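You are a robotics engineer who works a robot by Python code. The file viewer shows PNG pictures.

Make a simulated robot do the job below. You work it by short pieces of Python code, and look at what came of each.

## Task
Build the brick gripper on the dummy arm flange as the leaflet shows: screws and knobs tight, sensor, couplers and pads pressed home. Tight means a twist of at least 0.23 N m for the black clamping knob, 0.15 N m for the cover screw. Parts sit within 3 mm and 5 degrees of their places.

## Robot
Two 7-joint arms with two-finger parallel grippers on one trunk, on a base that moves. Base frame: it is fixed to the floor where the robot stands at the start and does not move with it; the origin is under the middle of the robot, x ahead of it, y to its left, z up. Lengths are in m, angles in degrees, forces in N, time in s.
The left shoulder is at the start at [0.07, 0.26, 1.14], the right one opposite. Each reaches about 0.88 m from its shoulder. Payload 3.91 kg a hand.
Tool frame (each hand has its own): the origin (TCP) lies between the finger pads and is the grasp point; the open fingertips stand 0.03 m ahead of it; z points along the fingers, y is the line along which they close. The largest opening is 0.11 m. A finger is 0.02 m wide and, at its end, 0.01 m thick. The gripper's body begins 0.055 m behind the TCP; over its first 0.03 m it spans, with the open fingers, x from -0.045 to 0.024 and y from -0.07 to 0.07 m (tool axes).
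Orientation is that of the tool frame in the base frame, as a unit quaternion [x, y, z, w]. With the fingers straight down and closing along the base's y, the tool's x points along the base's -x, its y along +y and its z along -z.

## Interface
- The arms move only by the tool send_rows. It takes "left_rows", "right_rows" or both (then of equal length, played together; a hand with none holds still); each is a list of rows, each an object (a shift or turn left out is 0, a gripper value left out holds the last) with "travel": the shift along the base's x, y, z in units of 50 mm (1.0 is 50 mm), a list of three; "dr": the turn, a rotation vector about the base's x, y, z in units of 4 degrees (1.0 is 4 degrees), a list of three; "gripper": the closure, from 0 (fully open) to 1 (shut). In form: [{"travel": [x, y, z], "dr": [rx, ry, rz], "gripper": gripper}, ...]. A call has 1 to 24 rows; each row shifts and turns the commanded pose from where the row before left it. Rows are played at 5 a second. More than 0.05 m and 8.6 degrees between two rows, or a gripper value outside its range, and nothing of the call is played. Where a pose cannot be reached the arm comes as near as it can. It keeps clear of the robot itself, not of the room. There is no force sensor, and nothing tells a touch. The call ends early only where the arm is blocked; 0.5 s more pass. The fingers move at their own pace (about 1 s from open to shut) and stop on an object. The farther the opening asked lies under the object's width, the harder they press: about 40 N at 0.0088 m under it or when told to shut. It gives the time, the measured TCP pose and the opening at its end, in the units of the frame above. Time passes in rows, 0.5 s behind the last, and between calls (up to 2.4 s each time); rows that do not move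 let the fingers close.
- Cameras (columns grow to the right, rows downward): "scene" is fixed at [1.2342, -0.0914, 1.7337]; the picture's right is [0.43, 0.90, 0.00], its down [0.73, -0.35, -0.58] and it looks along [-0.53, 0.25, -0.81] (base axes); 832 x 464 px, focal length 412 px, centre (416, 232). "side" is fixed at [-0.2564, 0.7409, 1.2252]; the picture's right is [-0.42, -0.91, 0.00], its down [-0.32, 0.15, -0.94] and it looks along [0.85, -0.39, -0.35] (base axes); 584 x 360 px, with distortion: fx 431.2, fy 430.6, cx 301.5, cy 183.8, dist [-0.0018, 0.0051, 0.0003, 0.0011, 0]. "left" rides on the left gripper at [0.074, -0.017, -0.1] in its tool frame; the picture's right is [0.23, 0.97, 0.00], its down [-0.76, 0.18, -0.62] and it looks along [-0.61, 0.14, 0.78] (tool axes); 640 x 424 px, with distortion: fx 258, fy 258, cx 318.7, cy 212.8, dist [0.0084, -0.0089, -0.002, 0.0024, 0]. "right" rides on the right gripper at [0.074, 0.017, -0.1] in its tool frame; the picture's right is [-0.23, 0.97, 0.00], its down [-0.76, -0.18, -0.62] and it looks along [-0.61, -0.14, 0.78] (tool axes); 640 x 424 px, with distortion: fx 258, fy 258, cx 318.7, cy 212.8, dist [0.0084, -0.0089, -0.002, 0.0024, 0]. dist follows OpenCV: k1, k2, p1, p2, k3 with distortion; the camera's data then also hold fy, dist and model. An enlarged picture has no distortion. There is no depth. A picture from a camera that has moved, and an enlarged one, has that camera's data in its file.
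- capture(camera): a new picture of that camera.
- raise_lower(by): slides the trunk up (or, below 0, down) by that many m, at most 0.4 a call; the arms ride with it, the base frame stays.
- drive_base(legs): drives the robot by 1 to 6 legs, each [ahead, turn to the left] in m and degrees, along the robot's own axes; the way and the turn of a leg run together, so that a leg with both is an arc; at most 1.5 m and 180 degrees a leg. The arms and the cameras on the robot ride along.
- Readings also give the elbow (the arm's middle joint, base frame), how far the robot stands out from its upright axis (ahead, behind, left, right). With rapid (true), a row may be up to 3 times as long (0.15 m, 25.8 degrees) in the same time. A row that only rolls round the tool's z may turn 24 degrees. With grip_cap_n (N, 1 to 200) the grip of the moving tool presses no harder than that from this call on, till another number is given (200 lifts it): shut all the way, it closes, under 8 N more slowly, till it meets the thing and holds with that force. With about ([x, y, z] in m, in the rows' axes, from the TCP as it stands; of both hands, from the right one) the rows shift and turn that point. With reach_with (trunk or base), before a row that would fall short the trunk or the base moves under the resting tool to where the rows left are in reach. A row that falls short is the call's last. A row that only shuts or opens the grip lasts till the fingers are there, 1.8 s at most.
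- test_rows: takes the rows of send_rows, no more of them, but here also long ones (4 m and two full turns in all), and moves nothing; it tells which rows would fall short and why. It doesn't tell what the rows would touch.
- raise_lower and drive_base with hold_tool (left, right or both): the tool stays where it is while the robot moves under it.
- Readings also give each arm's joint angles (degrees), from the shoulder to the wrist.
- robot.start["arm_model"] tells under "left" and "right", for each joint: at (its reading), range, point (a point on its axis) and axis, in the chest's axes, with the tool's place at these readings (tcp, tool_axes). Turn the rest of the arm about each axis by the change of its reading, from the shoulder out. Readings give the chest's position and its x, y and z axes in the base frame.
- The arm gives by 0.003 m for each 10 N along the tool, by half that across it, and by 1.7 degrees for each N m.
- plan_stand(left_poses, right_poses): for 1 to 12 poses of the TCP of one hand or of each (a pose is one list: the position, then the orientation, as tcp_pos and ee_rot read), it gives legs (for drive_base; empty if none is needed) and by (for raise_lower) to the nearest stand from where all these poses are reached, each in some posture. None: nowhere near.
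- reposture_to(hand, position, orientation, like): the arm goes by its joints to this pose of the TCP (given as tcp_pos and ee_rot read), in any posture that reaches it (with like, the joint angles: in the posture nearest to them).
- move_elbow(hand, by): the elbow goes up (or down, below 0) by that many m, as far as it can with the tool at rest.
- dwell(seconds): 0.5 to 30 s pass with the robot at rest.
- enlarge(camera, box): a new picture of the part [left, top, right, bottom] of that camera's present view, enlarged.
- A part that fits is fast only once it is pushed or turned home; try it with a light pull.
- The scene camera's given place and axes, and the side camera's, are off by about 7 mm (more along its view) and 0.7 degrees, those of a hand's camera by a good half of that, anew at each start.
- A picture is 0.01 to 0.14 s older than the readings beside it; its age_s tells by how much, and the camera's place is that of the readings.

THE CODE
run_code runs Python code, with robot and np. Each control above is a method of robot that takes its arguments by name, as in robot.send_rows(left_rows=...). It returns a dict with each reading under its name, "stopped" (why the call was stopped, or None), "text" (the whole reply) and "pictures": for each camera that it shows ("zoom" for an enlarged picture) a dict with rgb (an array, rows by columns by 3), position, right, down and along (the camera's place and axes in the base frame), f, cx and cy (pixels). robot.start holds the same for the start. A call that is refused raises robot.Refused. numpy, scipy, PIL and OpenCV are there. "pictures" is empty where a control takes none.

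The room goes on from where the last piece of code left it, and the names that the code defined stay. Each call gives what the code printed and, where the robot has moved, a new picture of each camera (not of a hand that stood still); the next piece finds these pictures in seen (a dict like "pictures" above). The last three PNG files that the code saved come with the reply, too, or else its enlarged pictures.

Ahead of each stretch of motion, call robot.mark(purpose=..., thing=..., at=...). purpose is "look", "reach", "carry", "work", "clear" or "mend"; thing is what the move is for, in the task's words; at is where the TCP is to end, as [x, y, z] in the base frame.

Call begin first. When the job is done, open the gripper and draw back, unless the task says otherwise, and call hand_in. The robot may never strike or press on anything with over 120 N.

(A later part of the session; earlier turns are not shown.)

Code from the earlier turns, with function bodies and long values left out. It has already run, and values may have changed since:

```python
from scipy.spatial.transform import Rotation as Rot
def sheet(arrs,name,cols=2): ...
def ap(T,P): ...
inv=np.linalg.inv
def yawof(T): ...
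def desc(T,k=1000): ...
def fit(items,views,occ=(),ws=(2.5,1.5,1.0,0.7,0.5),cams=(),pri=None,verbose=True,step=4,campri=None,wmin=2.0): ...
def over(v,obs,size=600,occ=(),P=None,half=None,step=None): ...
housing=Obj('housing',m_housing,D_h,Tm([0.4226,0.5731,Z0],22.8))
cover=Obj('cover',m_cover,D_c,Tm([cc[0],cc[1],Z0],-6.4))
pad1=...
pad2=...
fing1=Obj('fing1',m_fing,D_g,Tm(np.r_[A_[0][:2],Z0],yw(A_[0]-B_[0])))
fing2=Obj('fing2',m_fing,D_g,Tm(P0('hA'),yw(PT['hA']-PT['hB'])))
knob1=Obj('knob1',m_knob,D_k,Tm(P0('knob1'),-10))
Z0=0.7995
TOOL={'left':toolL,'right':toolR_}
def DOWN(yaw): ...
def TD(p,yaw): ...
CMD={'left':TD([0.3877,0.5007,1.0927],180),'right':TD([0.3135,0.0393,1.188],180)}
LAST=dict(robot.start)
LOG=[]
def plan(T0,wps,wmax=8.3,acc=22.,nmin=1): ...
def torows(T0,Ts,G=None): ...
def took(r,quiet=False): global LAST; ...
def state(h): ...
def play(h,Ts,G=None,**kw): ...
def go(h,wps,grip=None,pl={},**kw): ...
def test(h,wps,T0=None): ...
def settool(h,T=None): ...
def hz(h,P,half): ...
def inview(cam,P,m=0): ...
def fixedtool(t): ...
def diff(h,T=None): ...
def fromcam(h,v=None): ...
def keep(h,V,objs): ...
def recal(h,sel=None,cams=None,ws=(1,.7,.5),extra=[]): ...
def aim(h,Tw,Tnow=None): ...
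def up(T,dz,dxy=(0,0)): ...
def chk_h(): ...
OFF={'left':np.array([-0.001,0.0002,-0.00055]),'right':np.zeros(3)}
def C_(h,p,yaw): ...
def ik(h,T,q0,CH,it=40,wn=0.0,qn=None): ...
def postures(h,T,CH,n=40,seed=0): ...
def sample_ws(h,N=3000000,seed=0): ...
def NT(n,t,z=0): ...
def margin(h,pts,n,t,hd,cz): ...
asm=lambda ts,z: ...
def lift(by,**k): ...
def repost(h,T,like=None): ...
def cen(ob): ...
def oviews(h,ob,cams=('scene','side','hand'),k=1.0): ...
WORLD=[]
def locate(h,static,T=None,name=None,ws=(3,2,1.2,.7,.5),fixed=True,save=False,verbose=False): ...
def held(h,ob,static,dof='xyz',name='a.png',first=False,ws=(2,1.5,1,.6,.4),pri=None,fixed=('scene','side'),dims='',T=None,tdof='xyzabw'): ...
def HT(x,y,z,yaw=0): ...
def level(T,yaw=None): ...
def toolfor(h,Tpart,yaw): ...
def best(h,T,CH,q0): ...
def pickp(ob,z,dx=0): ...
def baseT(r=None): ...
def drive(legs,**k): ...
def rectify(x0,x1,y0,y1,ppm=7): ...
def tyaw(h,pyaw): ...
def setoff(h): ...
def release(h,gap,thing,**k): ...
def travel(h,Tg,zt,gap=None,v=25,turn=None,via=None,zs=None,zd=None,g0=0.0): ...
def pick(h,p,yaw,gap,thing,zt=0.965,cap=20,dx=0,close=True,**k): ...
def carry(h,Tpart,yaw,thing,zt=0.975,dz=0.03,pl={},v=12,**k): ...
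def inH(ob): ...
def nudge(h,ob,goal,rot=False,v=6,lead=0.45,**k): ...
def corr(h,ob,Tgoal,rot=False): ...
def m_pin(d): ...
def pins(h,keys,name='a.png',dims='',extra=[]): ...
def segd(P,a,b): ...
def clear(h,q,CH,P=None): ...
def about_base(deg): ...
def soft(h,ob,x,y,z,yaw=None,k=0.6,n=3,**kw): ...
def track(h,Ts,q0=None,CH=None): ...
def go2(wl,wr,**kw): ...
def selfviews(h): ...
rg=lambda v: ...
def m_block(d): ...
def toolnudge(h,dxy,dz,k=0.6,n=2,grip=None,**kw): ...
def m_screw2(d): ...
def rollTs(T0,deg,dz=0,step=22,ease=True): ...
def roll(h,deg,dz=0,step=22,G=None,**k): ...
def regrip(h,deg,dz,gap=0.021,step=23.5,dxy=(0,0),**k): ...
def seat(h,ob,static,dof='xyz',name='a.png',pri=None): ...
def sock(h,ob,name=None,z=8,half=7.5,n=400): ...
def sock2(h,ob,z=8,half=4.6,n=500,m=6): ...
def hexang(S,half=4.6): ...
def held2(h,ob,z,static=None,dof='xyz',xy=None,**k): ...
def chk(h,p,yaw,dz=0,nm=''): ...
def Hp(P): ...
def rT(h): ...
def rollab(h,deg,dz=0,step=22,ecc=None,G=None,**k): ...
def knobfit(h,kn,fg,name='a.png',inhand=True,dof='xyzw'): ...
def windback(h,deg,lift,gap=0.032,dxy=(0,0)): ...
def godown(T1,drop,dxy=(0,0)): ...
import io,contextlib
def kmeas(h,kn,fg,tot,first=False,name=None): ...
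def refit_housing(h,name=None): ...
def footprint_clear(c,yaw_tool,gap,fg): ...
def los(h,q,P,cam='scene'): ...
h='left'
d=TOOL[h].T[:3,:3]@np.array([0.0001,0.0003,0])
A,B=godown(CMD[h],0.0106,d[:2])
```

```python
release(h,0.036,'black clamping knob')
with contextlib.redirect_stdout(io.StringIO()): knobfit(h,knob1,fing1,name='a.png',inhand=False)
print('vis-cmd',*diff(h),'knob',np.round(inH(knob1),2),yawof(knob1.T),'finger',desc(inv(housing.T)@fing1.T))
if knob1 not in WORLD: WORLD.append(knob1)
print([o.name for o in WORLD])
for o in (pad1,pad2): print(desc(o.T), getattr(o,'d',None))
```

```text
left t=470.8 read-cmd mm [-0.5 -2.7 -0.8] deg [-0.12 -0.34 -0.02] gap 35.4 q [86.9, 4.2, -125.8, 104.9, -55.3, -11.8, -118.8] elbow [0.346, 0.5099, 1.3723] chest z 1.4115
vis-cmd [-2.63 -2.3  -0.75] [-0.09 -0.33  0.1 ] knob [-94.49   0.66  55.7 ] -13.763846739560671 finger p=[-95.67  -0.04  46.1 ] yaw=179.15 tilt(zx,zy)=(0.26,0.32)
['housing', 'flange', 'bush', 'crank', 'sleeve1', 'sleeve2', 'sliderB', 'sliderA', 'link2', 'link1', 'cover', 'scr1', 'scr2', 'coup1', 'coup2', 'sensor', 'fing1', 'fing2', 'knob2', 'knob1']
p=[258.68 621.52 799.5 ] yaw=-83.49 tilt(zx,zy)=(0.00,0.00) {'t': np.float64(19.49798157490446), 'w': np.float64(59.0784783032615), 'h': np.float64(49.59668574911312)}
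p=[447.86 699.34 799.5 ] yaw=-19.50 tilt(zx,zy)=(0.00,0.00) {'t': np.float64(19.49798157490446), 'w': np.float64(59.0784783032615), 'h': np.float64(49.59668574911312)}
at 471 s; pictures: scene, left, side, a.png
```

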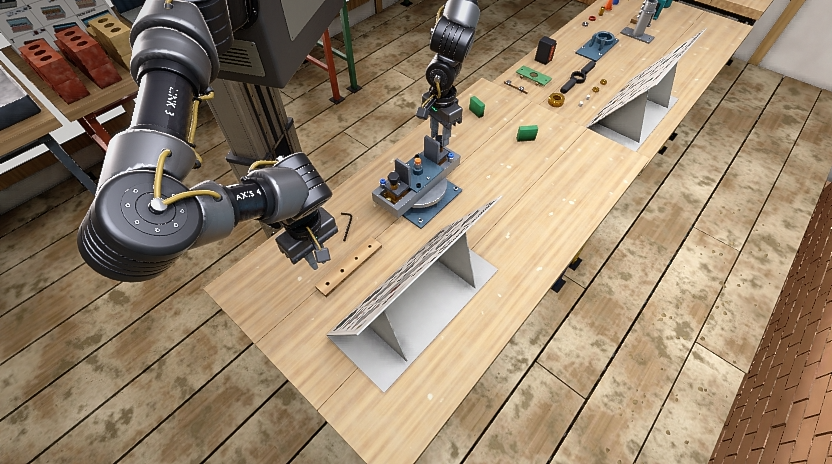

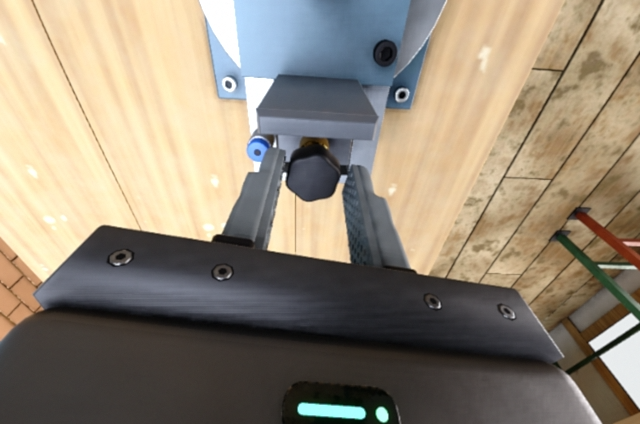

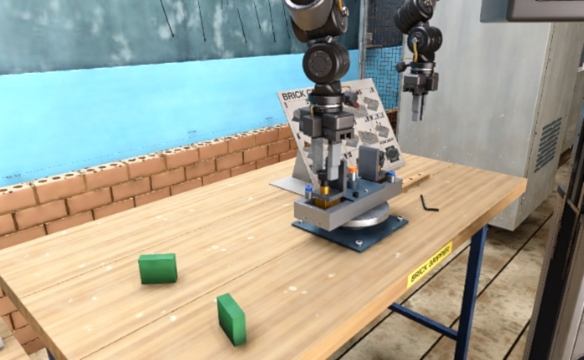

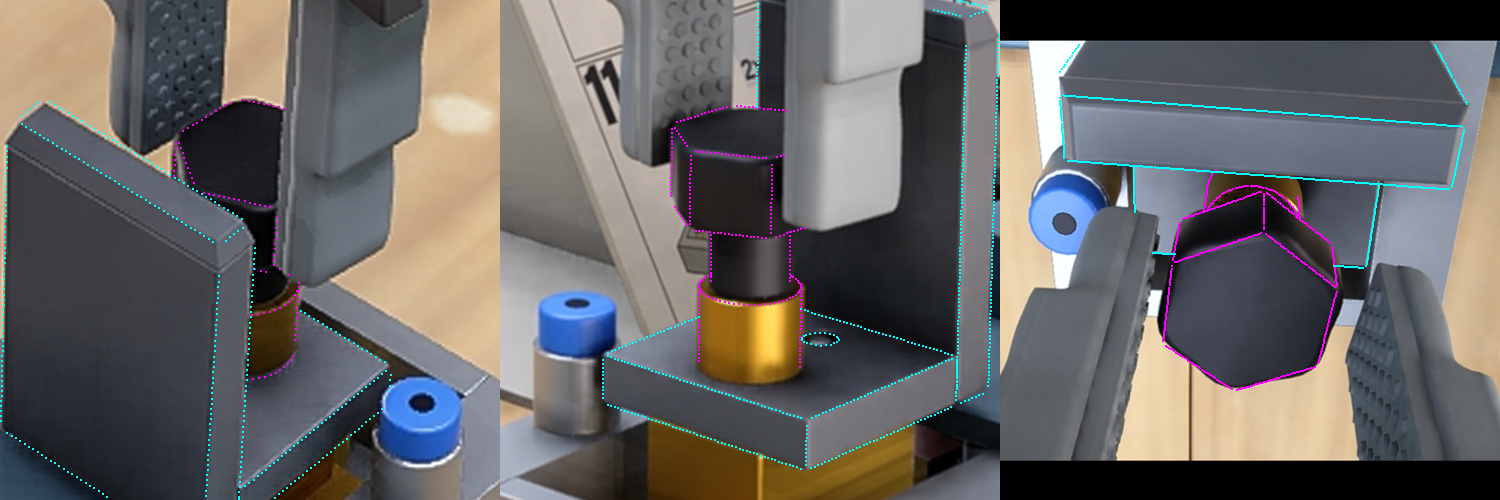

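```python
print(LOG[-1][2].keys())
for hh,c,r in LOG:
    t=r.get('time',r.get('t'))
    if t is None: 
        ks=[k for k in r if 'time' in k]; t=r[ks[0]]
    if t>352 and (hh=='right' or t>460):
        ks=[k for k in r if hh in k]
        try:
            p=[r[k] for k in ks if 'pos' in k][0]; q=[r[k] for k in ks if 'rot' in k][0]
            e=np.degrees((Rot.from_quat(q)*Rot.from_matrix(c[:3,:3]).inv()).as_rotvec())
            print(hh,round(t,1),np.round(c[:3,3]*1000,1),'yaw %.1f'%yawof(c),np.round((np.array(p)-c[:3,3])*1000,1),np.round(e,2),[np.round(r[k],4) for k in ks if 'open' in k or 'grip' in k or 'gap' in k])
        except Exception as ex: print(ks,ex); break
```

```text
dict_keys(['stopped', 'text', 'time_s', 'left_tcp_pos', 'left_ee_rot', 'left_finger_gap', 'left_joint angles', 'left_elbow', 'right_tcp_pos', 'right_ee_rot', 'right_finger_gap', 'right_joint angles', 'right_elbow', "left joints allow a turn about the tool's z of", 'trunk travel left (down, up)', 'robot x, y, heading', 'stands out', 'chest position', 'chest axes'])
right 353.9 [540.5 184.4 992.1] yaw 150.0 [ 2.5  0.2 -1.4] [-0.28 -0.16 -0.02] [np.float64(0.028)]
right 354.7 [539.5 184.7 987. ] yaw 150.0 [ 0.2 -0.7 -1.6] [-0.28 -0.16 -0.02] [np.float64(0.028)]
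right 355.9 [539.5 185.6 982.2] yaw 150.0 [ 0.6  0.5 -2. ] [-0.28 -0.16 -0.02] [np.float64(0.028)]
right 356.7 [539.5 185.6 979.6] yaw 150.0 [ 0.2  0.4 -2.1] [-0.17 -0.19 -0.02] [np.float64(0.028)]
right 357.4 [539.5 185.6 976.6] yaw 150.0 [0.1 0.4 0.8] [-0.06 -0.22 -0.02] [np.float64(0.028)]
right 360.3 [540.1 184.5 976.9] yaw -88.0 [ 0.5  0.3 -1.3] [-0.    0.16 -0.06] [np.float64(0.028)]
right 364.2 [540.1 184.5 990.4] yaw 152.0 [ 2.8  0.7 -2.5] [-0.03 -0.11 -0.02] [np.float64(0.0317)]
right 366.2 [539.7 184.3 980.4] yaw -148.0 [ 1.4  1.1 -0.7] [ 0.14 -0.08 -0.2 ] [np.float64(0.0273)]
right 369.5 [539.7 184.3 979.2] yaw -88.0 [ 1.5  0.1 -2.4] [ 0.16  0.   -0.38] [np.float64(0.0273)]
right 374.4 [539.7 184.3 979.4] yaw -148.0 [ 1.8  0.2 -2.9] [ 0.   -0.   -0.09] [np.float64(0.0273)]
right 377.7 [539.7 184.3 978.2] yaw -88.0 [ 1.7 -0.1 -2.2] [ 0.16  0.   -0.06] [np.float64(0.0273)]
right 382.9 [539.7 184.3 978.4] yaw -148.0 [ 1.7  1.3 -1.6] [ 0.14 -0.08 -0.31] [np.float64(0.0275)]
right 386.3 [539.7 184.3 977.2] yaw -88.0 [ 0.4  0.1 -0.5] [ 0.08  0.08 -0.46] [np.float64(0.0275)]
right 390.1 [539.7 184.3 987.7] yaw 152.0 [ 1.4  0.2 -2.2] [-0.06 -0.22  0.12] [np.float64(0.0323)]
right 391.4 [539.4 184.4 976.9] yaw 152.0 [ 2.9  0.6 -2.3] [-0.06 -0.22 -0.13] [np.float64(0.0275)]
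right 393.4 [539.4 184.4 976.5] yaw 27.0 [ 2.6  0.6 -2.3] [-0.05  0.22 -0.29] [np.float64(0.0275)]
right 394.4 [539.4 184.4 976.5] yaw 12.0 [ 2.6  0.6 -2.4] [-0.13  0.1  -0.07] [np.float64(0.0275)]
right 395.3 [539.4 184.4 976.5] yaw -3.0 [ 2.6  0.7 -2.4] [ 0.    0.11 -0.09] [np.float64(0.0275)]
right 396.1 [539.4 184.4 976.5] yaw -18.0 [ 0.9  0.3 -3.3] [-0.08  0.24 -0.06] [np.float64(0.0275)]
right 397.1 [539.4 184.4 976.5] yaw -33.0 [ 0.9  0.3 -3.4] [0.17 0.19 0.01] [np.float64(0.0275)]
right 398.1 [539.4 184.4 976.5] yaw -48.0 [ 0.9  0.4 -3.4] [ 0.26  0.01 -0.01] [np.float64(0.0275)]
right 399.1 [539.4 184.4 976.5] yaw -63.0 [ 0.9  0.4 -3.5] [ 0.26 -0.02 -0.09] [np.float64(0.0275)]
right 400.0 [539.4 184.4 976.5] yaw -78.0 [ 1.   0.5 -3.5] [ 0.09 -0.07 -0.07] [np.float64(0.0275)]
right 400.9 [539.4 184.4 976.5] yaw -98.0 [ 1.   0.5 -3.6] [ 0.08 -0.09 -0.35] [np.float64(0.0275)]
right 404.7 [539.4 184.4 987.5] yaw 142.0 [ 0.4 -0.  -3.2] [ 0.11 -0.04 -0.03] [np.float64(0.0314)]
right 406.0 [539.4 184.2 976.7] yaw 142.0 [ 0.9  0.3 -3.7] [-0.15 -0.07 -0.17] [np.float64(0.0276)]
right 407.6 [539.4 184.2 976.6] yaw 92.0 [ 0.6  0.4 -3.7] [-0.08 -0.08 -0.06] [np.float64(0.0276)]
right 408.6 [539.4 184.2 976.5] yaw 77.0 [ 0.5  0.2 -3.6] [ 0.16 -0.02  0.25] [np.float64(0.0276)]
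right 409.4 [539.4 184.2 976.4] yaw 62.0 [ 0.5  0.5 -3.4] [0.04 0.16 0.42] [np.float64(0.0271)]
right 410.5 [539.4 184.2 976.4] yaw 54.0 [ 1.4 -0.2 -2.4] [0.26 0.   0.51] [np.float64(0.0271)]
right 411.8 [539.4 184.2 976.4] yaw 54.0 [ 1.1 -0.7 -2.8] [ 0.26  0.   -0.15] [np.float64(0.0324)]
right 414.6 [554.1 250.8 936.4] yaw 92.0 [ 1.8 -0.5 -1.1] [-0.08 -0.08 -0.38] [np.float64(0.0066)]
right 416.1 [553.8 250.3 920.8] yaw 92.0 [1.8 0.3 9.9] [ 0.16 -0.16 -0.38] [np.float64(0.0038)]
right 418.1 [553.8 250.3 911.3] yaw 56.0 [ 0.3  0.4 18.5] [ 0.37 -0.45  0.21] [np.float64(0.0044)]
right 419.5 [553.8 250.3 945.3] yaw 56.0 [ 3.3  0.5 -1.7] [ 0.11 -0.2  -0.05] [np.float64(0.0109)]
left 463.8 [467.8 363.1 984.6] yaw -163.0 [-0.4 -3.6  0.4] [-0.11 -0.02  0.02] [np.float64(0.0322)]
left 465.2 [467.6 363.3 974. ] yaw -163.0 [-0.8 -2.3  1. ] [-0.13  0.1   0.02] [np.float64(0.0278)]
left 468.1 [467.6 363.3 973. ] yaw -43.0 [-0.5 -4.   0.7] [-0.19 -0.17 -0.33] [np.float64(0.0278)]
left 469.1 [467.6 363.3 972.9] yaw -67.0 [ 0.  -3.8  0.8] [-0.22 -0.13  0.51] [np.float64(0.0278)]
left 470.0 [467.6 363.3 972.9] yaw -77.0 [ 0.4 -2.7 -0.5] [-0.14 -0.18  1.06] [np.float64(0.0275)]
left 470.8 [467.6 363.3 972.9] yaw -77.0 [-0.5 -2.7 -0.8] [-0.12 -0.34 -0.02] [np.float64(0.0354)]
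at 471 s; pictures: none, as the robot has not moved
```

```python
for o in (pad1,pad2):
    T0=o.T.copy(); V={o.name:oviews(h,o,('scene','side'),1.2)}
    fit([(o,'xyw','')],V,WORLD,ws=(4,2.5,1.5,1,.6)); print(desc(inv(T0)@o.T))
    sheet([over(v,[o],500,P=cen(o)[0],half=cen(o)[1]*1.5) for v in V[o.name]],o.name+'.png',2)
r=robot.enlarge(camera='side',box=[320,100,420,180])
from PIL import Image
Image.fromarray(r['pictures']['zoom']['rgb']).save('leaf.png')
import os; print([f for f in os.listdir('.') if f.endswith('.png')])
```

```text
pad1 p=[258.74 621.55 799.5 ] yaw=-83.47 tilt(zx,zy)=(0.00,0.00) sd xyw [0.13 0.04 0.08] | scene:114/114 0.20mm side:259/260 0.07mm
p=[-0.02  0.06  0.  ] yaw=0.03 tilt(zx,zy)=(0.00,0.00)
pad2 p=[447.87 699.34 799.5 ] yaw=-19.55 tilt(zx,zy)=(0.00,0.00) sd xyw [0.09 0.05 0.3 ] | scene:131/133 0.31mm side:259/272 0.08mm
p=[0.01 0.01 0.  ] yaw=-0.04 tilt(zx,zy)=(0.00,0.00)
['leaf.png', 'a.png', 'c.png', 's.png', 'pad1.png', 'pad2.png', 'b.png']
at 471 s; pictures: pad1.png, pad2.png, leaf.png
```

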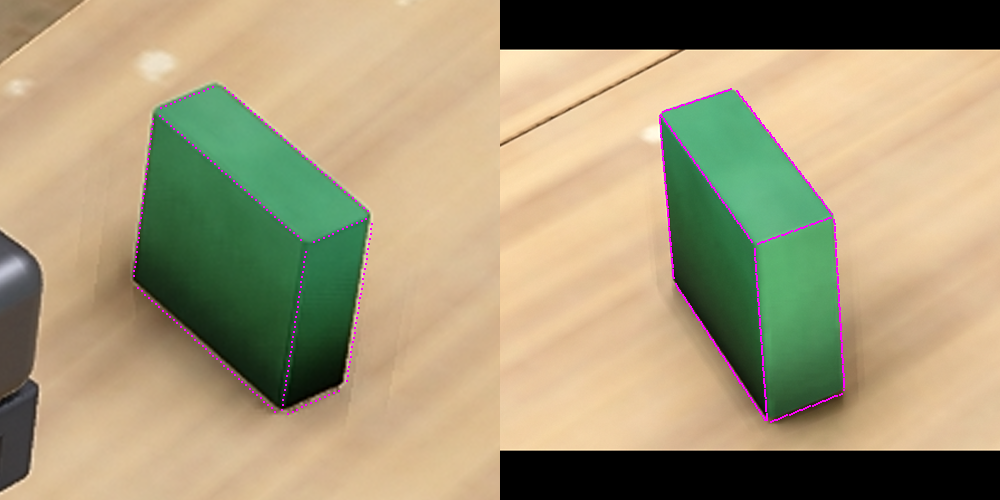

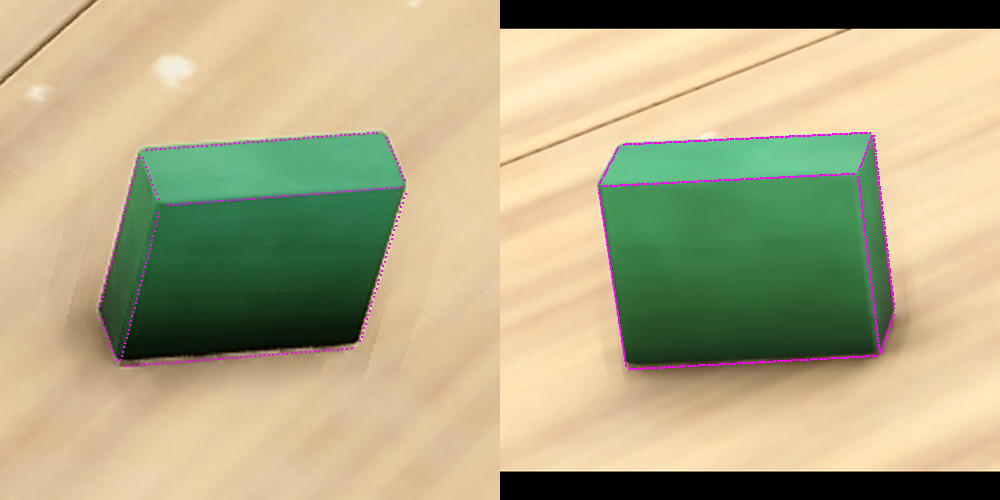

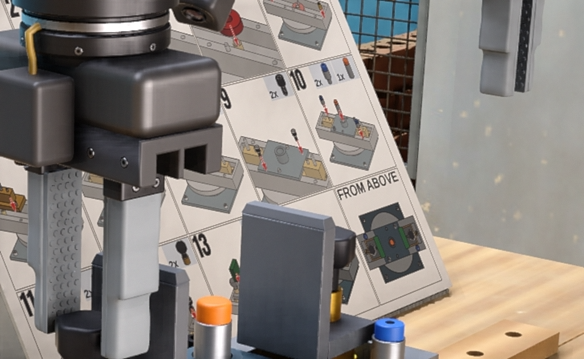

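```python
print(OFF, LAST['chest position'], LAST['trunk travel left (down, up)'])
zg=Z0+0.0496-0.020+0.0295
def tst(Ts):
    return robot.test_rows(left_rows=torows(CMD[h],Ts))['text'][:600]
c=CMD[h]
bl=ap(fing1.T,(-0.036,0,0)); br=ap(fing2.T,(-0.036,0,0)); print(bl,br,Hp(bl),Hp(br))
a=up(c,0.06)
P1=TD(pickp(pad1,zg),6.5); P2=TD(pickp(pad2,zg),70.5)
BL=TD([bl[0],bl[1],0.985],22.8); BR=TD([br[0],br[1],0.985],22.8)
print(tst([a,up(P1,0.1),P1,up(P1,0.15),up(BL,0.06),BL,up(BL,0.05),up(P2,0.1),P2]))
print(tst([a,up(P1,0.1),P1,up(P1,0.15),up(BR,0.06),BR]))
print(fing1.d)
```

```text
{'left': array([-0.0032, -0.002 , -0.0007]), 'right': array([-0.0002,  0.0007, -0.0024])} [0.2582, 0.0003, 1.4115] [-0.921, 0.019]
[0.4793 0.3284 0.8957] [0.526  0.2182 0.896 ] [-59.6701  -0.5695  45.9358] [60.0173 -0.1148 46.2648]
left hand would fall short: row 9 (row 9: joint 3 at its end (1 is at the shoulder); short by 0.022 m and 0.0 degrees; another posture of the arm reaches the last pose; with reach_with the robot looks for a place from which the rows are in reach)
every row is in reach
{'x0': np.float64(-31.147554874713084), 'x1': np.float64(12.875630634769147), 'W': np.float64(49.82911023038292), 't': np.float64(9.828513239625421), 'b': np.float64(9.821077738238102), 'h': np.float64(75.6406546895365), 'r1': np.float64(4.451012144638696), 'r2': np.float64(3.458612021989082), 'px': np.float64(-21.015559705331313)}
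at 471 s; pictures: scene, side
```

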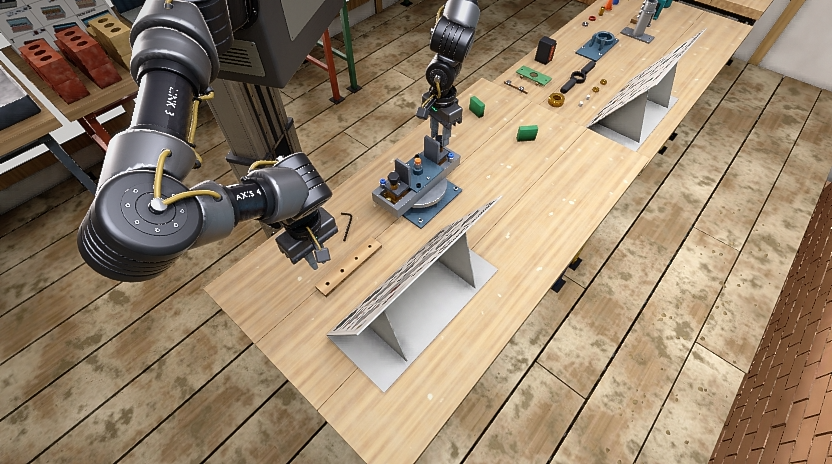

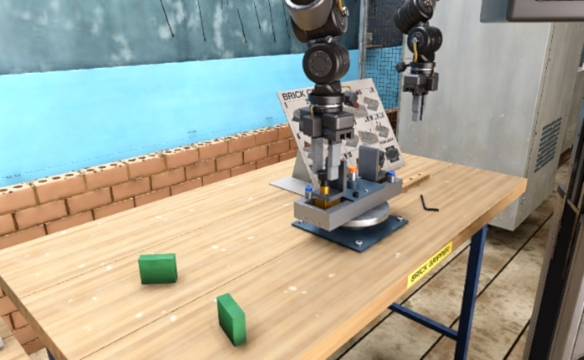

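```python
OFF[h]=np.array([-0.002,-0.002,-0.0007])
pick(h,pickp(pad1,zg),6.5,0.036,'green pad',zt=1.025,zd=0.93,cap=200,close=False)
t,V=locate(h,[pad1],T=rT(h),name='a.png')
print('vis-cmd',*diff(h)); print('pad rel tool',desc(inv(t.T)@pad1.T))
```

```text
16 rows
left t=474.5 read-cmd mm [-2.7 -3.   1. ] deg [ 0.02 -0.34 -0.31] gap 35.4 q [71.6, 42.0, -124.1, 79.0, -41.8, -5.4, -94.6] elbow [0.1041, 0.584, 1.2991] chest z 1.4119
tool p=[256.87 621.91 858.34] yaw=5.88 tilt(zx,zy)=(0.24,-0.29) vis-cmd [-3.87 -1.64 -0.96] [-0.29 -0.24 -0.63]
vis-cmd [-3.87 -1.64 -0.96] [-0.29 -0.24 -0.63]
pad rel tool p=[ 1.61  0.23 58.85] yaw=89.34 tilt(zx,zy)=(0.21,0.31)
at 474 s; pictures: scene, left, side, a.png
```

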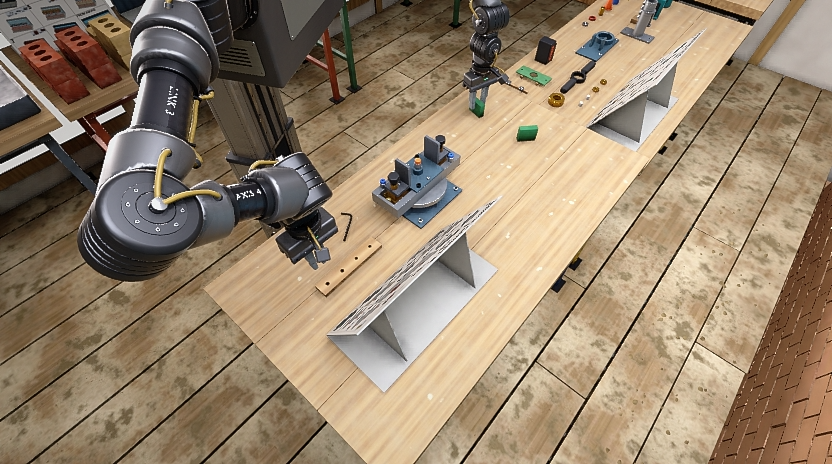

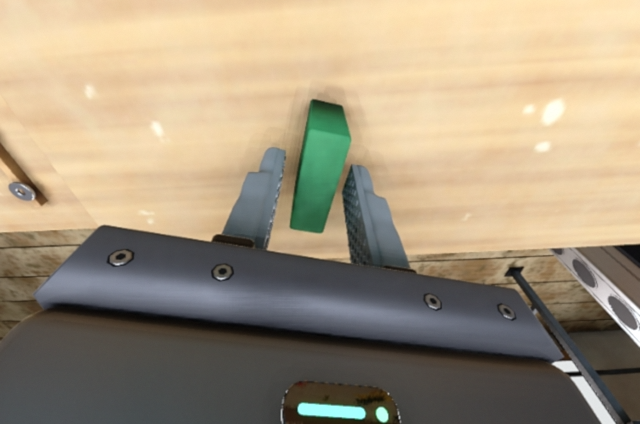

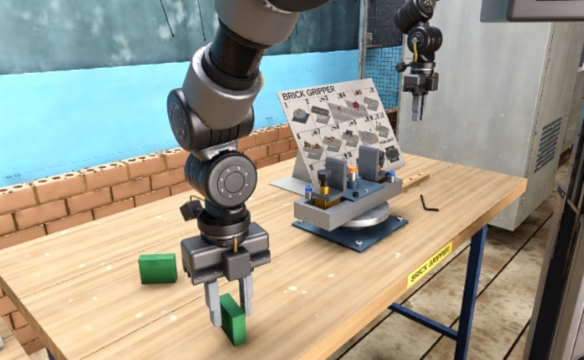

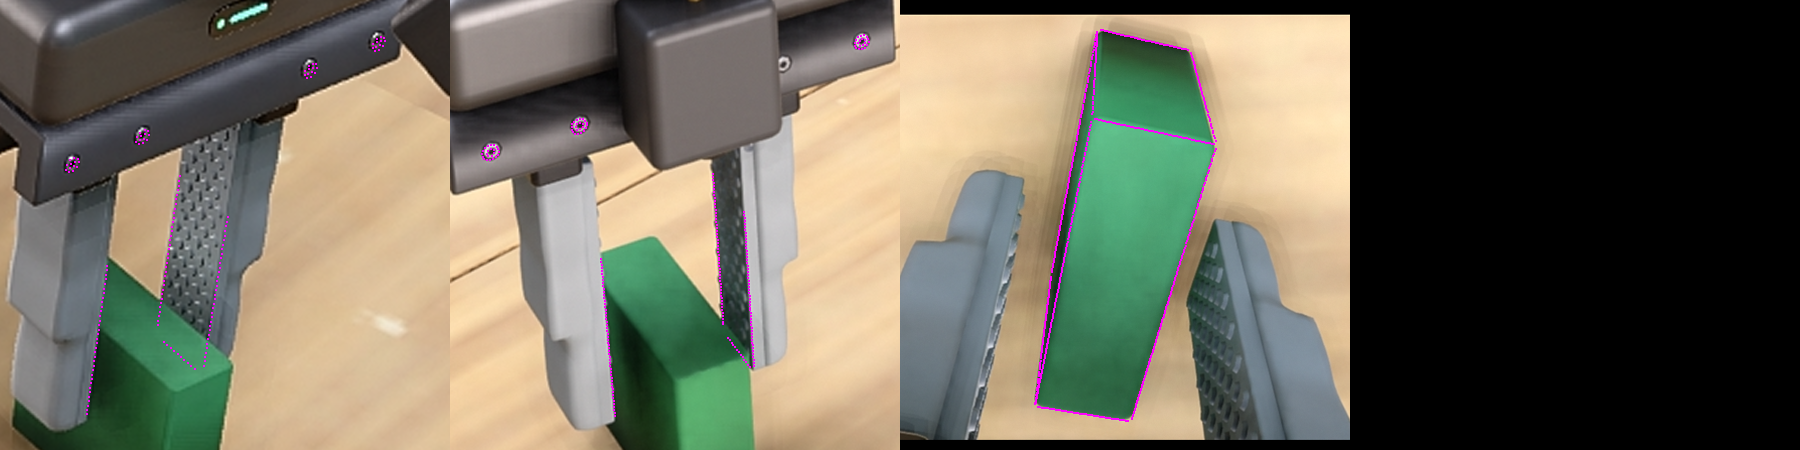

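```python
for fg in (fing1,fing2):
    fg.pri=[1.5,1.5,.4,.5,.5,1]; V={fg.name:oviews(h,fg,('scene','side'))}
    fit([(fg,'xyzabw','')],V,WORLD,ws=(2,1.5,1,.6)); print(desc(inv(housing.T)@fg.T))
def bladetop(fg):
    d=fg.d; return ap(fg.T,((d['x0']-d['b']/2)/1000,0,d['h']/1000))
print(Hp(bladetop(fing1)),Hp(bladetop(fing2)))
toolnudge(h,(0.001,0.0002),0,k=1,n=1,grip=0.0,grip_cap_n=200)
V=held(h,pad1,[],dof='xyzw',first=True,T=rT(h),name='a.png')
```

```text
fing1 p=[465.82 361.84 895.81] yaw=111.84 tilt(zx,zy)=(0.53,-0.04) sd xyzabw [0.16 0.12 0.08 0.11 0.18 0.18] | scene:191/192 0.19mm side:315/319 0.17mm
p=[-95.73  -0.05  46.09] yaw=179.09 tilt(zx,zy)=(0.26,0.38)
fing2 p=[539.3  184.56 895.79] yaw=-68.39 tilt(zx,zy)=(-0.45,0.33) sd xyzabw [0.16 0.11 0.1  0.12 0.19 0.16] | scene:236/239 0.17mm side:245/253 0.25mm
p=[96.18 -0.85 46.01] yaw=-1.14 tilt(zx,zy)=(-0.46,-0.37)
[-59.3293  -0.1177 121.5681] [ 59.5198  -0.6255 121.3618]
left t=475.3 read-cmd mm [-2.7 -2.4 -0.1] deg [ 0.02 -0.34 -0.31] gap 19.1 q [71.6, 41.8, -124.1, 78.7, -41.8, -5.3, -94.6] elbow [0.1074, 0.5851, 1.3013] chest z 1.4119
tool p=[258.24 622.53 859.05] yaw=6.44 tilt(zx,zy)=(0.14,-0.06) vis-cmd [-3.51 -0.92 -0.25] [-0.06 -0.14 -0.06]
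gl p=[258.17 622.62 859.16] yaw=6.08 tilt(zx,zy)=(0.47,-0.30) sd xyzabw [0.17 0.07 0.16 0.07 0.12 0.14] | scene:60/60 0.16mm side:91/91 0.12mm
pad1 p=[258.61 622.73 800.7 ] yaw=-84.52 tilt(zx,zy)=(0.00,0.00) sd xyzw [0.17 0.06 0.14 0.11] | scene:89/89 0.46mm side:195/203 0.07mm left:187/217 0.16mm
 vis-cmd [-3.58 -0.83 -0.14] [-0.29 -0.48 -0.42]
 in hand p=[-0.01 -0.42 58.46] yaw=90.61 tilt(zx,zy)=(0.44,0.35)
 in housing p=[-416.48  -90.12  -49.07] yaw=-17.27 tilt(zx,zy)=(0.02,-0.08)
at 475 s; pictures: scene, left, side, a.png
```

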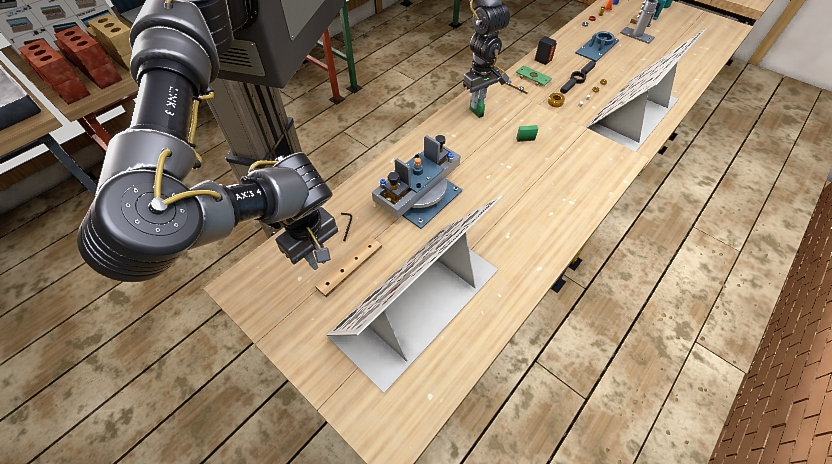

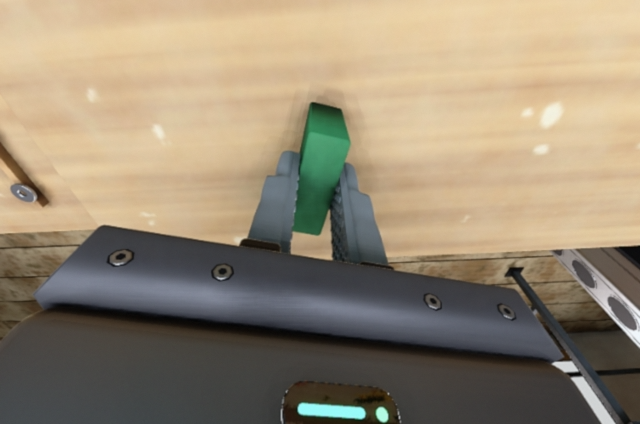

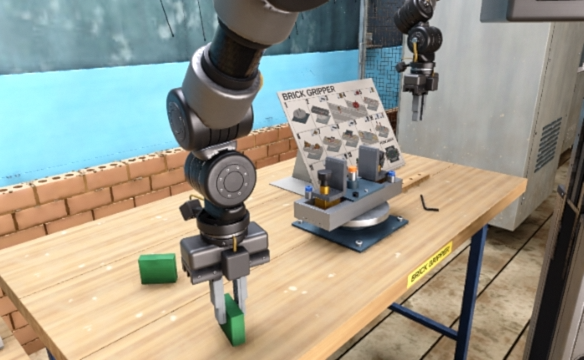

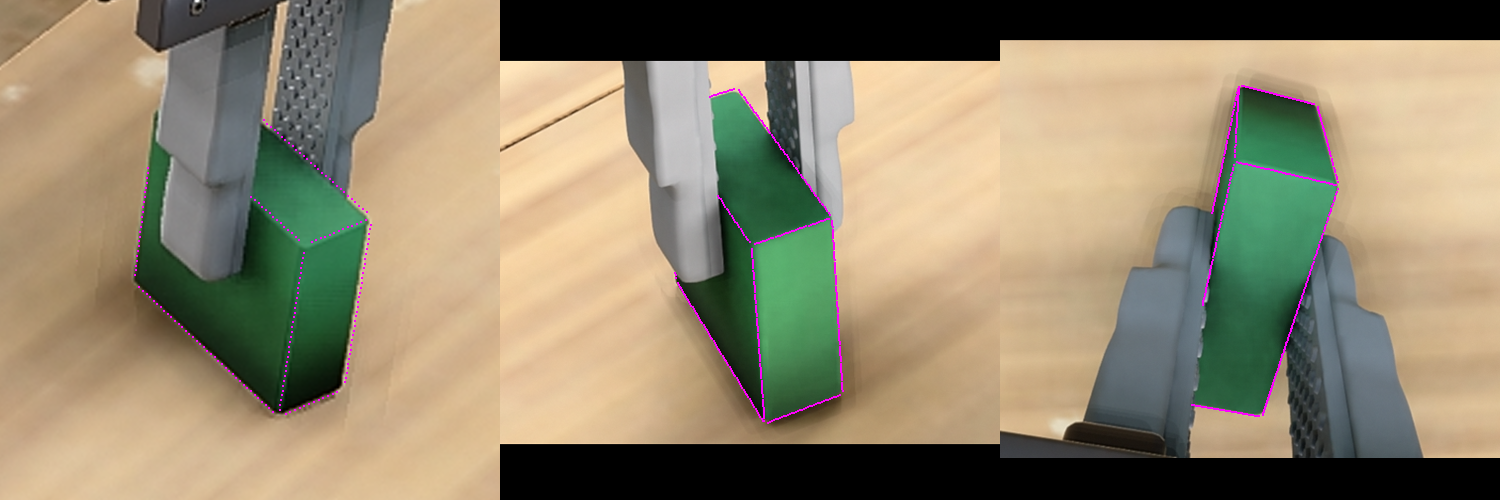

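```python
bt=Hp(bladetop(fing2)); OFF[h]=np.array([-0.0025,-0.002,-0.0005])
py=-1.0
yw=tyaw(h,yawof(housing.T)+py); print(yw)
carry(h,HT(bt[0],bt[1],129.5,py),yw,'green pad',zt=1.058,dz=0.052,v=12)
V=held(h,pad1,[housing,cover,fing2,fing1],dof='xyzabw',T=rT(h),name='a.png')
def relb(p,fg):
    B=fg.T.copy(); B[:3,3]=bladetop(fg); print(' pad rel blade top',desc(inv(B)@p.T))
relb(pad1,fing2)
```

```text
22.354568026884394
18 rows
left t=479.6 read-cmd mm [-1.8 -2.1 -0.6] deg [-0.2  -0.16 -0.45] gap 19.1 q [88.2, -15.0, -111.9, 103.4, -69.4, -6.8, -0.3] elbow [0.4314, 0.4153, 1.3883] chest z 1.4127
tool p=[ 525.25  217.66 1038.01] yaw=21.96 tilt(zx,zy)=(0.22,-0.08) vis-cmd [-2.84 -2.48 -0.22] [-0.08 -0.22 -0.39]
gl p=[ 525.24  217.66 1038.05] yaw=21.95 tilt(zx,zy)=(0.23,-0.10) sd xyzabw [0.08 0.06 0.07 0.02 0.03 0.01] | scene:75/75 0.09mm side:68/68 0.12mm
pad1 p=[525.01 217.96 979.09] yaw=-68.97 tilt(zx,zy)=(0.98,-0.20) sd xyzabw [0.11 0.1  0.08 0.14 0.12 0.15] | scene:128/130 0.23mm side:167/169 0.17mm left:202/215 0.12mm
housing p=[502.83 273.55 849.75] yaw=-67.25 tilt(zx,zy)=(0.07,0.05) sd  [] | left:328/328 0.09mm left:225/230 0.07mm left:360/361 0.16mm
cover p=[502.87 273.93 885.96] yaw=-67.24 tilt(zx,zy)=(0.13,-0.09) sd  [] | left:391/393 0.25mm
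fing2 p=[539.3  184.56 895.79] yaw=-68.39 tilt(zx,zy)=(-0.45,0.33) sd  [] | left:138/140 0.15mm
fing1 p=[465.82 361.84 895.81] yaw=111.84 tilt(zx,zy)=(0.53,-0.04) sd  [] | left:297/346 0.22mm
 vis-cmd [-2.85 -2.48 -0.18] [-0.1  -0.23 -0.4 ]
 in hand p=[-0.28 -0.55 58.96] yaw=90.92 tilt(zx,zy)=(1.01,0.73)
 in housing p=[ 59.87  -1.23 129.32] yaw=-1.72 tilt(zx,zy)=(0.58,0.74)
 pad rel blade top p=[ 0.43 -0.54  7.95] yaw=-0.59 tilt(zx,zy)=(1.02,1.13)
at 480 s; pictures: scene, left, side, a.png
```

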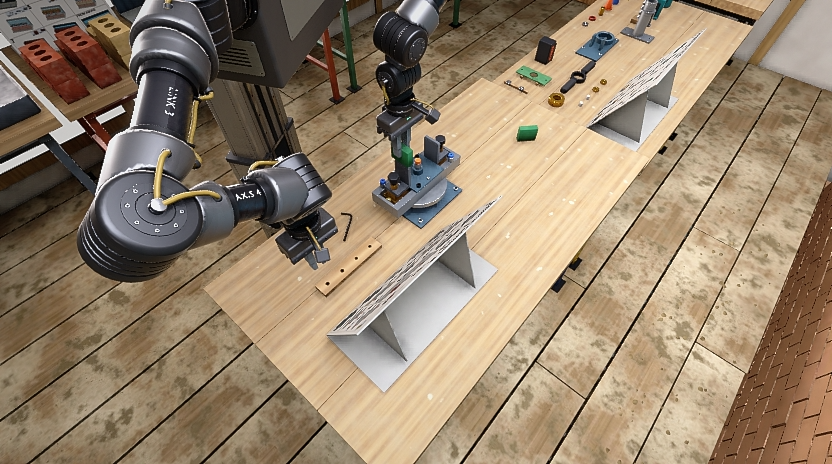

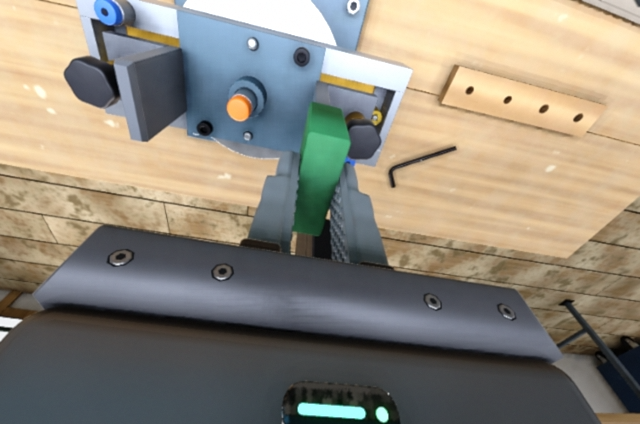

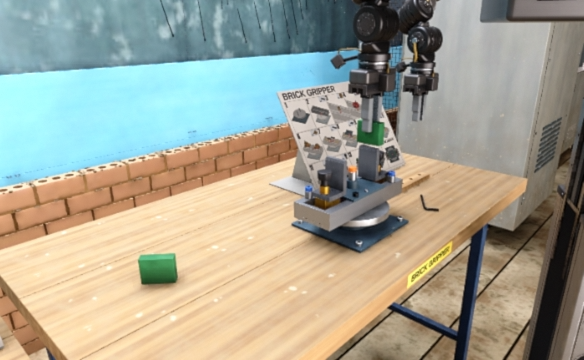

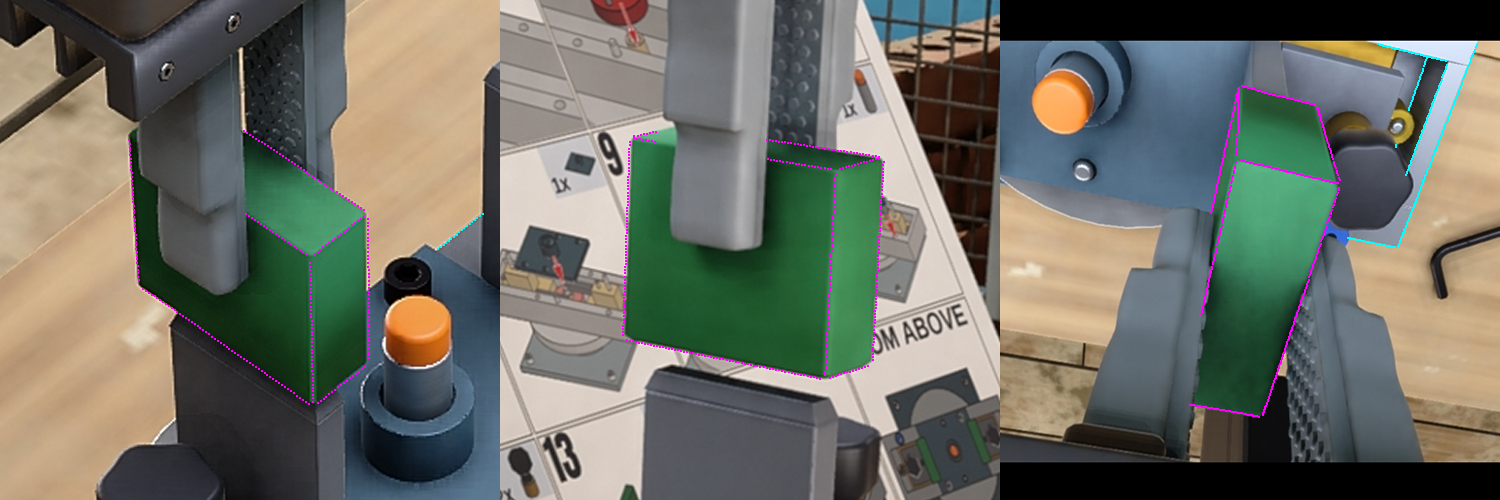

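```python
soft(h,pad1,59.35,-0.85,111.5,yaw=-1.1,k=0.8,n=4)
V=held(h,pad1,[housing,cover,fing1],dof='xyzabw',T=rT(h),name='a.png'); relb(pad1,fing2)
```

```text
left t=480.7 read-cmd mm [-0.6 -3.6  0.6] deg [-0.09 -0.13 -0.36] gap 19.1 q [86.1, -15.2, -113.6, 101.4, -68.5, -8.2, -1.5] elbow [0.4309, 0.4115, 1.3762] chest z 1.4127
tool p=[ 525.56  218.56 1020.14] yaw=22.49 tilt(zx,zy)=(0.22,-0.14) vis-cmd [-2.63 -2.07 -0.27] [-0.14 -0.22 -0.36]
gl p=[ 525.52  218.57 1020.14] yaw=22.47 tilt(zx,zy)=(0.23,-0.15) sd xyzabw [0.08 0.06 0.06 0.02 0.03 0.01] | scene:69/69 0.08mm side:67/67 0.13mm
pad1 p=[525.37 218.83 961.44] yaw=-68.19 tilt(zx,zy)=(0.99,-0.11) sd xyzabw [0.11 0.1  0.09 0.14 0.12 0.13] | scene:124/126 0.21mm side:164/167 0.23mm left:208/216 0.09mm
housing p=[502.83 273.55 849.75] yaw=-67.25 tilt(zx,zy)=(0.07,0.05) sd  [] | left:316/316 0.06mm left:236/238 0.06mm left:372/373 0.19mm
cover p=[502.87 273.93 885.96] yaw=-67.24 tilt(zx,zy)=(0.13,-0.09) sd  [] | left:393/394 0.24mm
fing1 p=[465.82 361.84 895.81] yaw=111.84 tilt(zx,zy)=(0.53,-0.04) sd  [] | left:298/354 0.22mm
 vis-cmd [-2.67 -2.06 -0.27] [-0.15 -0.23 -0.37]
 in hand p=[-0.2  -0.53 58.7 ] yaw=90.67 tilt(zx,zy)=(1.03,0.70)
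 in housing p=[ 59.21  -0.54 111.67] yaw=-0.94 tilt(zx,zy)=(0.50,0.79)
 pad rel blade top p=[-0.39  0.02 -9.69] yaw=0.19 tilt(zx,zy)=(0.94,1.18)
at 481 s; pictures: scene, left, side, a.png
```

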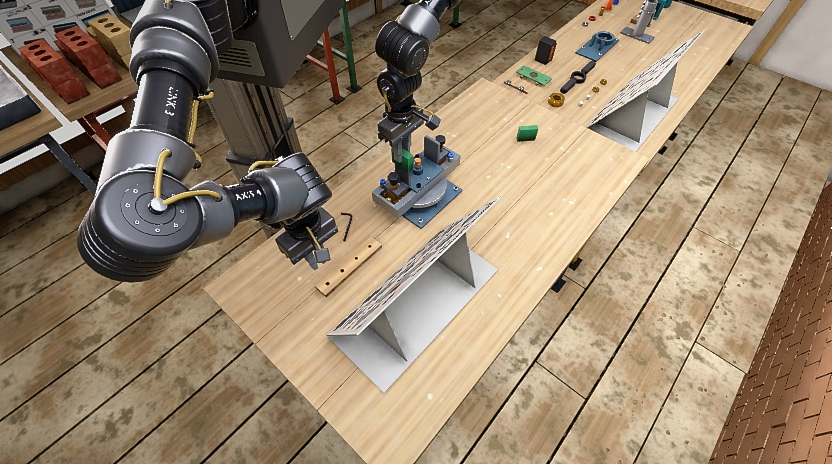

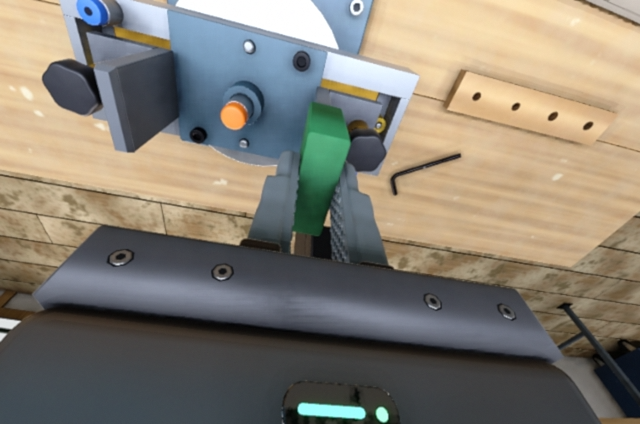

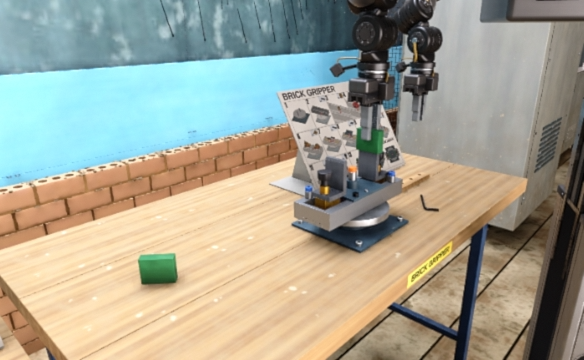

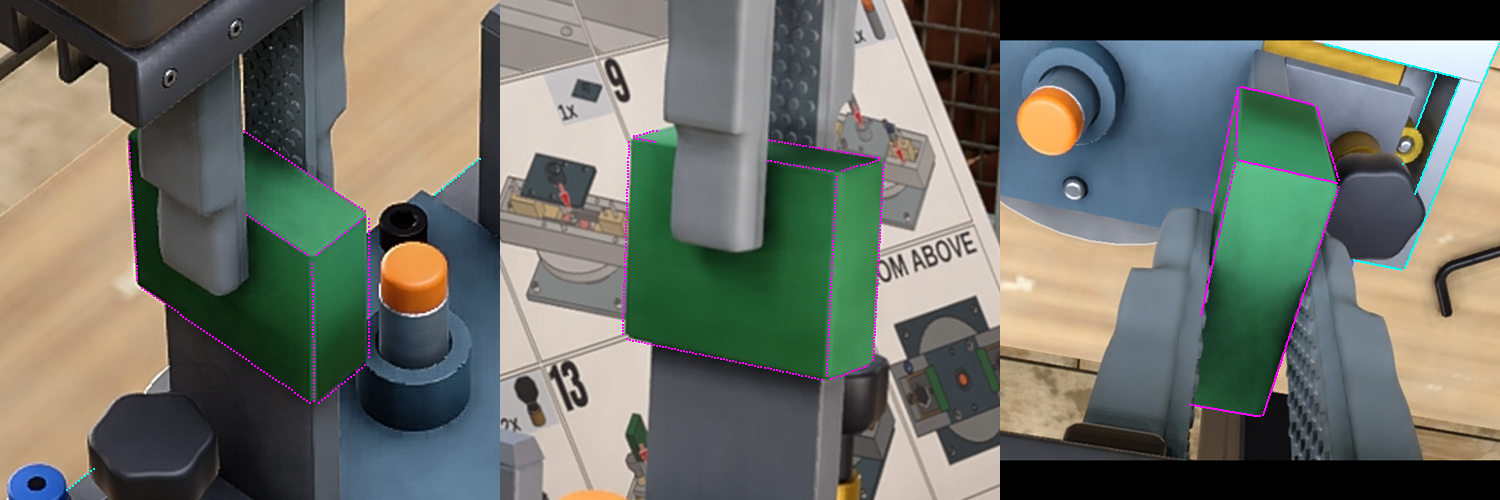

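```python
c=CMD[h]
play(h,[up(c,-z) for z in (0.009,0.019,0.027,0.033,0.037)])
V=held2(h,pad1,77,static=[housing,cover,fing1],dof='xyzabw'); relb(pad1,fing2)
```

```text
left t=482.0 read-cmd mm [-1.8 -2.8  1.7] deg [-0.16 -0.38 -0.25] gap 19.1 q [82.0, -15.4, -116.9, 97.4, -66.1, -11.0, -5.0] elbow [0.4287, 0.4074, 1.3481] chest z 1.413
tool p=[525.75 218.68 985.32] yaw=22.54 tilt(zx,zy)=(0.30,-0.26) vis-cmd [-2.44 -1.95  1.91] [-0.26 -0.3  -0.31]
gl p=[525.82 218.6  985.4 ] yaw=22.53 tilt(zx,zy)=(0.28,-0.26) sd xyzabw [0.07 0.06 0.06 0.02 0.03 0.01] | scene:67/67 0.10mm side:64/65 0.10mm
pad1 p=[525.76 218.68 926.92] yaw=-68.22 tilt(zx,zy)=(0.97,0.16) sd xyzabw [0.11 0.11 0.09 0.14 0.13 0.13] | scene:107/112 0.35mm side:163/165 0.29mm left:191/215 0.07mm
housing p=[502.83 273.55 849.75] yaw=-67.25 tilt(zx,zy)=(0.07,0.05) sd  [] | left:323/325 0.07mm left:241/242 0.06mm left:339/342 0.14mm
cover p=[502.87 273.93 885.96] yaw=-67.24 tilt(zx,zy)=(0.13,-0.09) sd  [] | left:376/379 0.23mm
fing1 p=[465.82 361.84 895.81] yaw=111.84 tilt(zx,zy)=(0.53,-0.04) sd  [] | left:307/380 0.19mm
 vis-cmd [-2.37 -2.03  1.99] [-0.26 -0.29 -0.32]
 in hand p=[-0.19 -0.46 58.48] yaw=90.75 tilt(zx,zy)=(1.12,0.58)
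 in housing p=[59.49 -0.18 77.16] yaw=-0.97 tilt(zx,zy)=(0.25,0.87)
 pad rel blade top p=[ -0.39   0.15 -44.21] yaw=0.16 tilt(zx,zy)=(0.69,1.26)
at 482 s; pictures: scene, left, side, a.png
```

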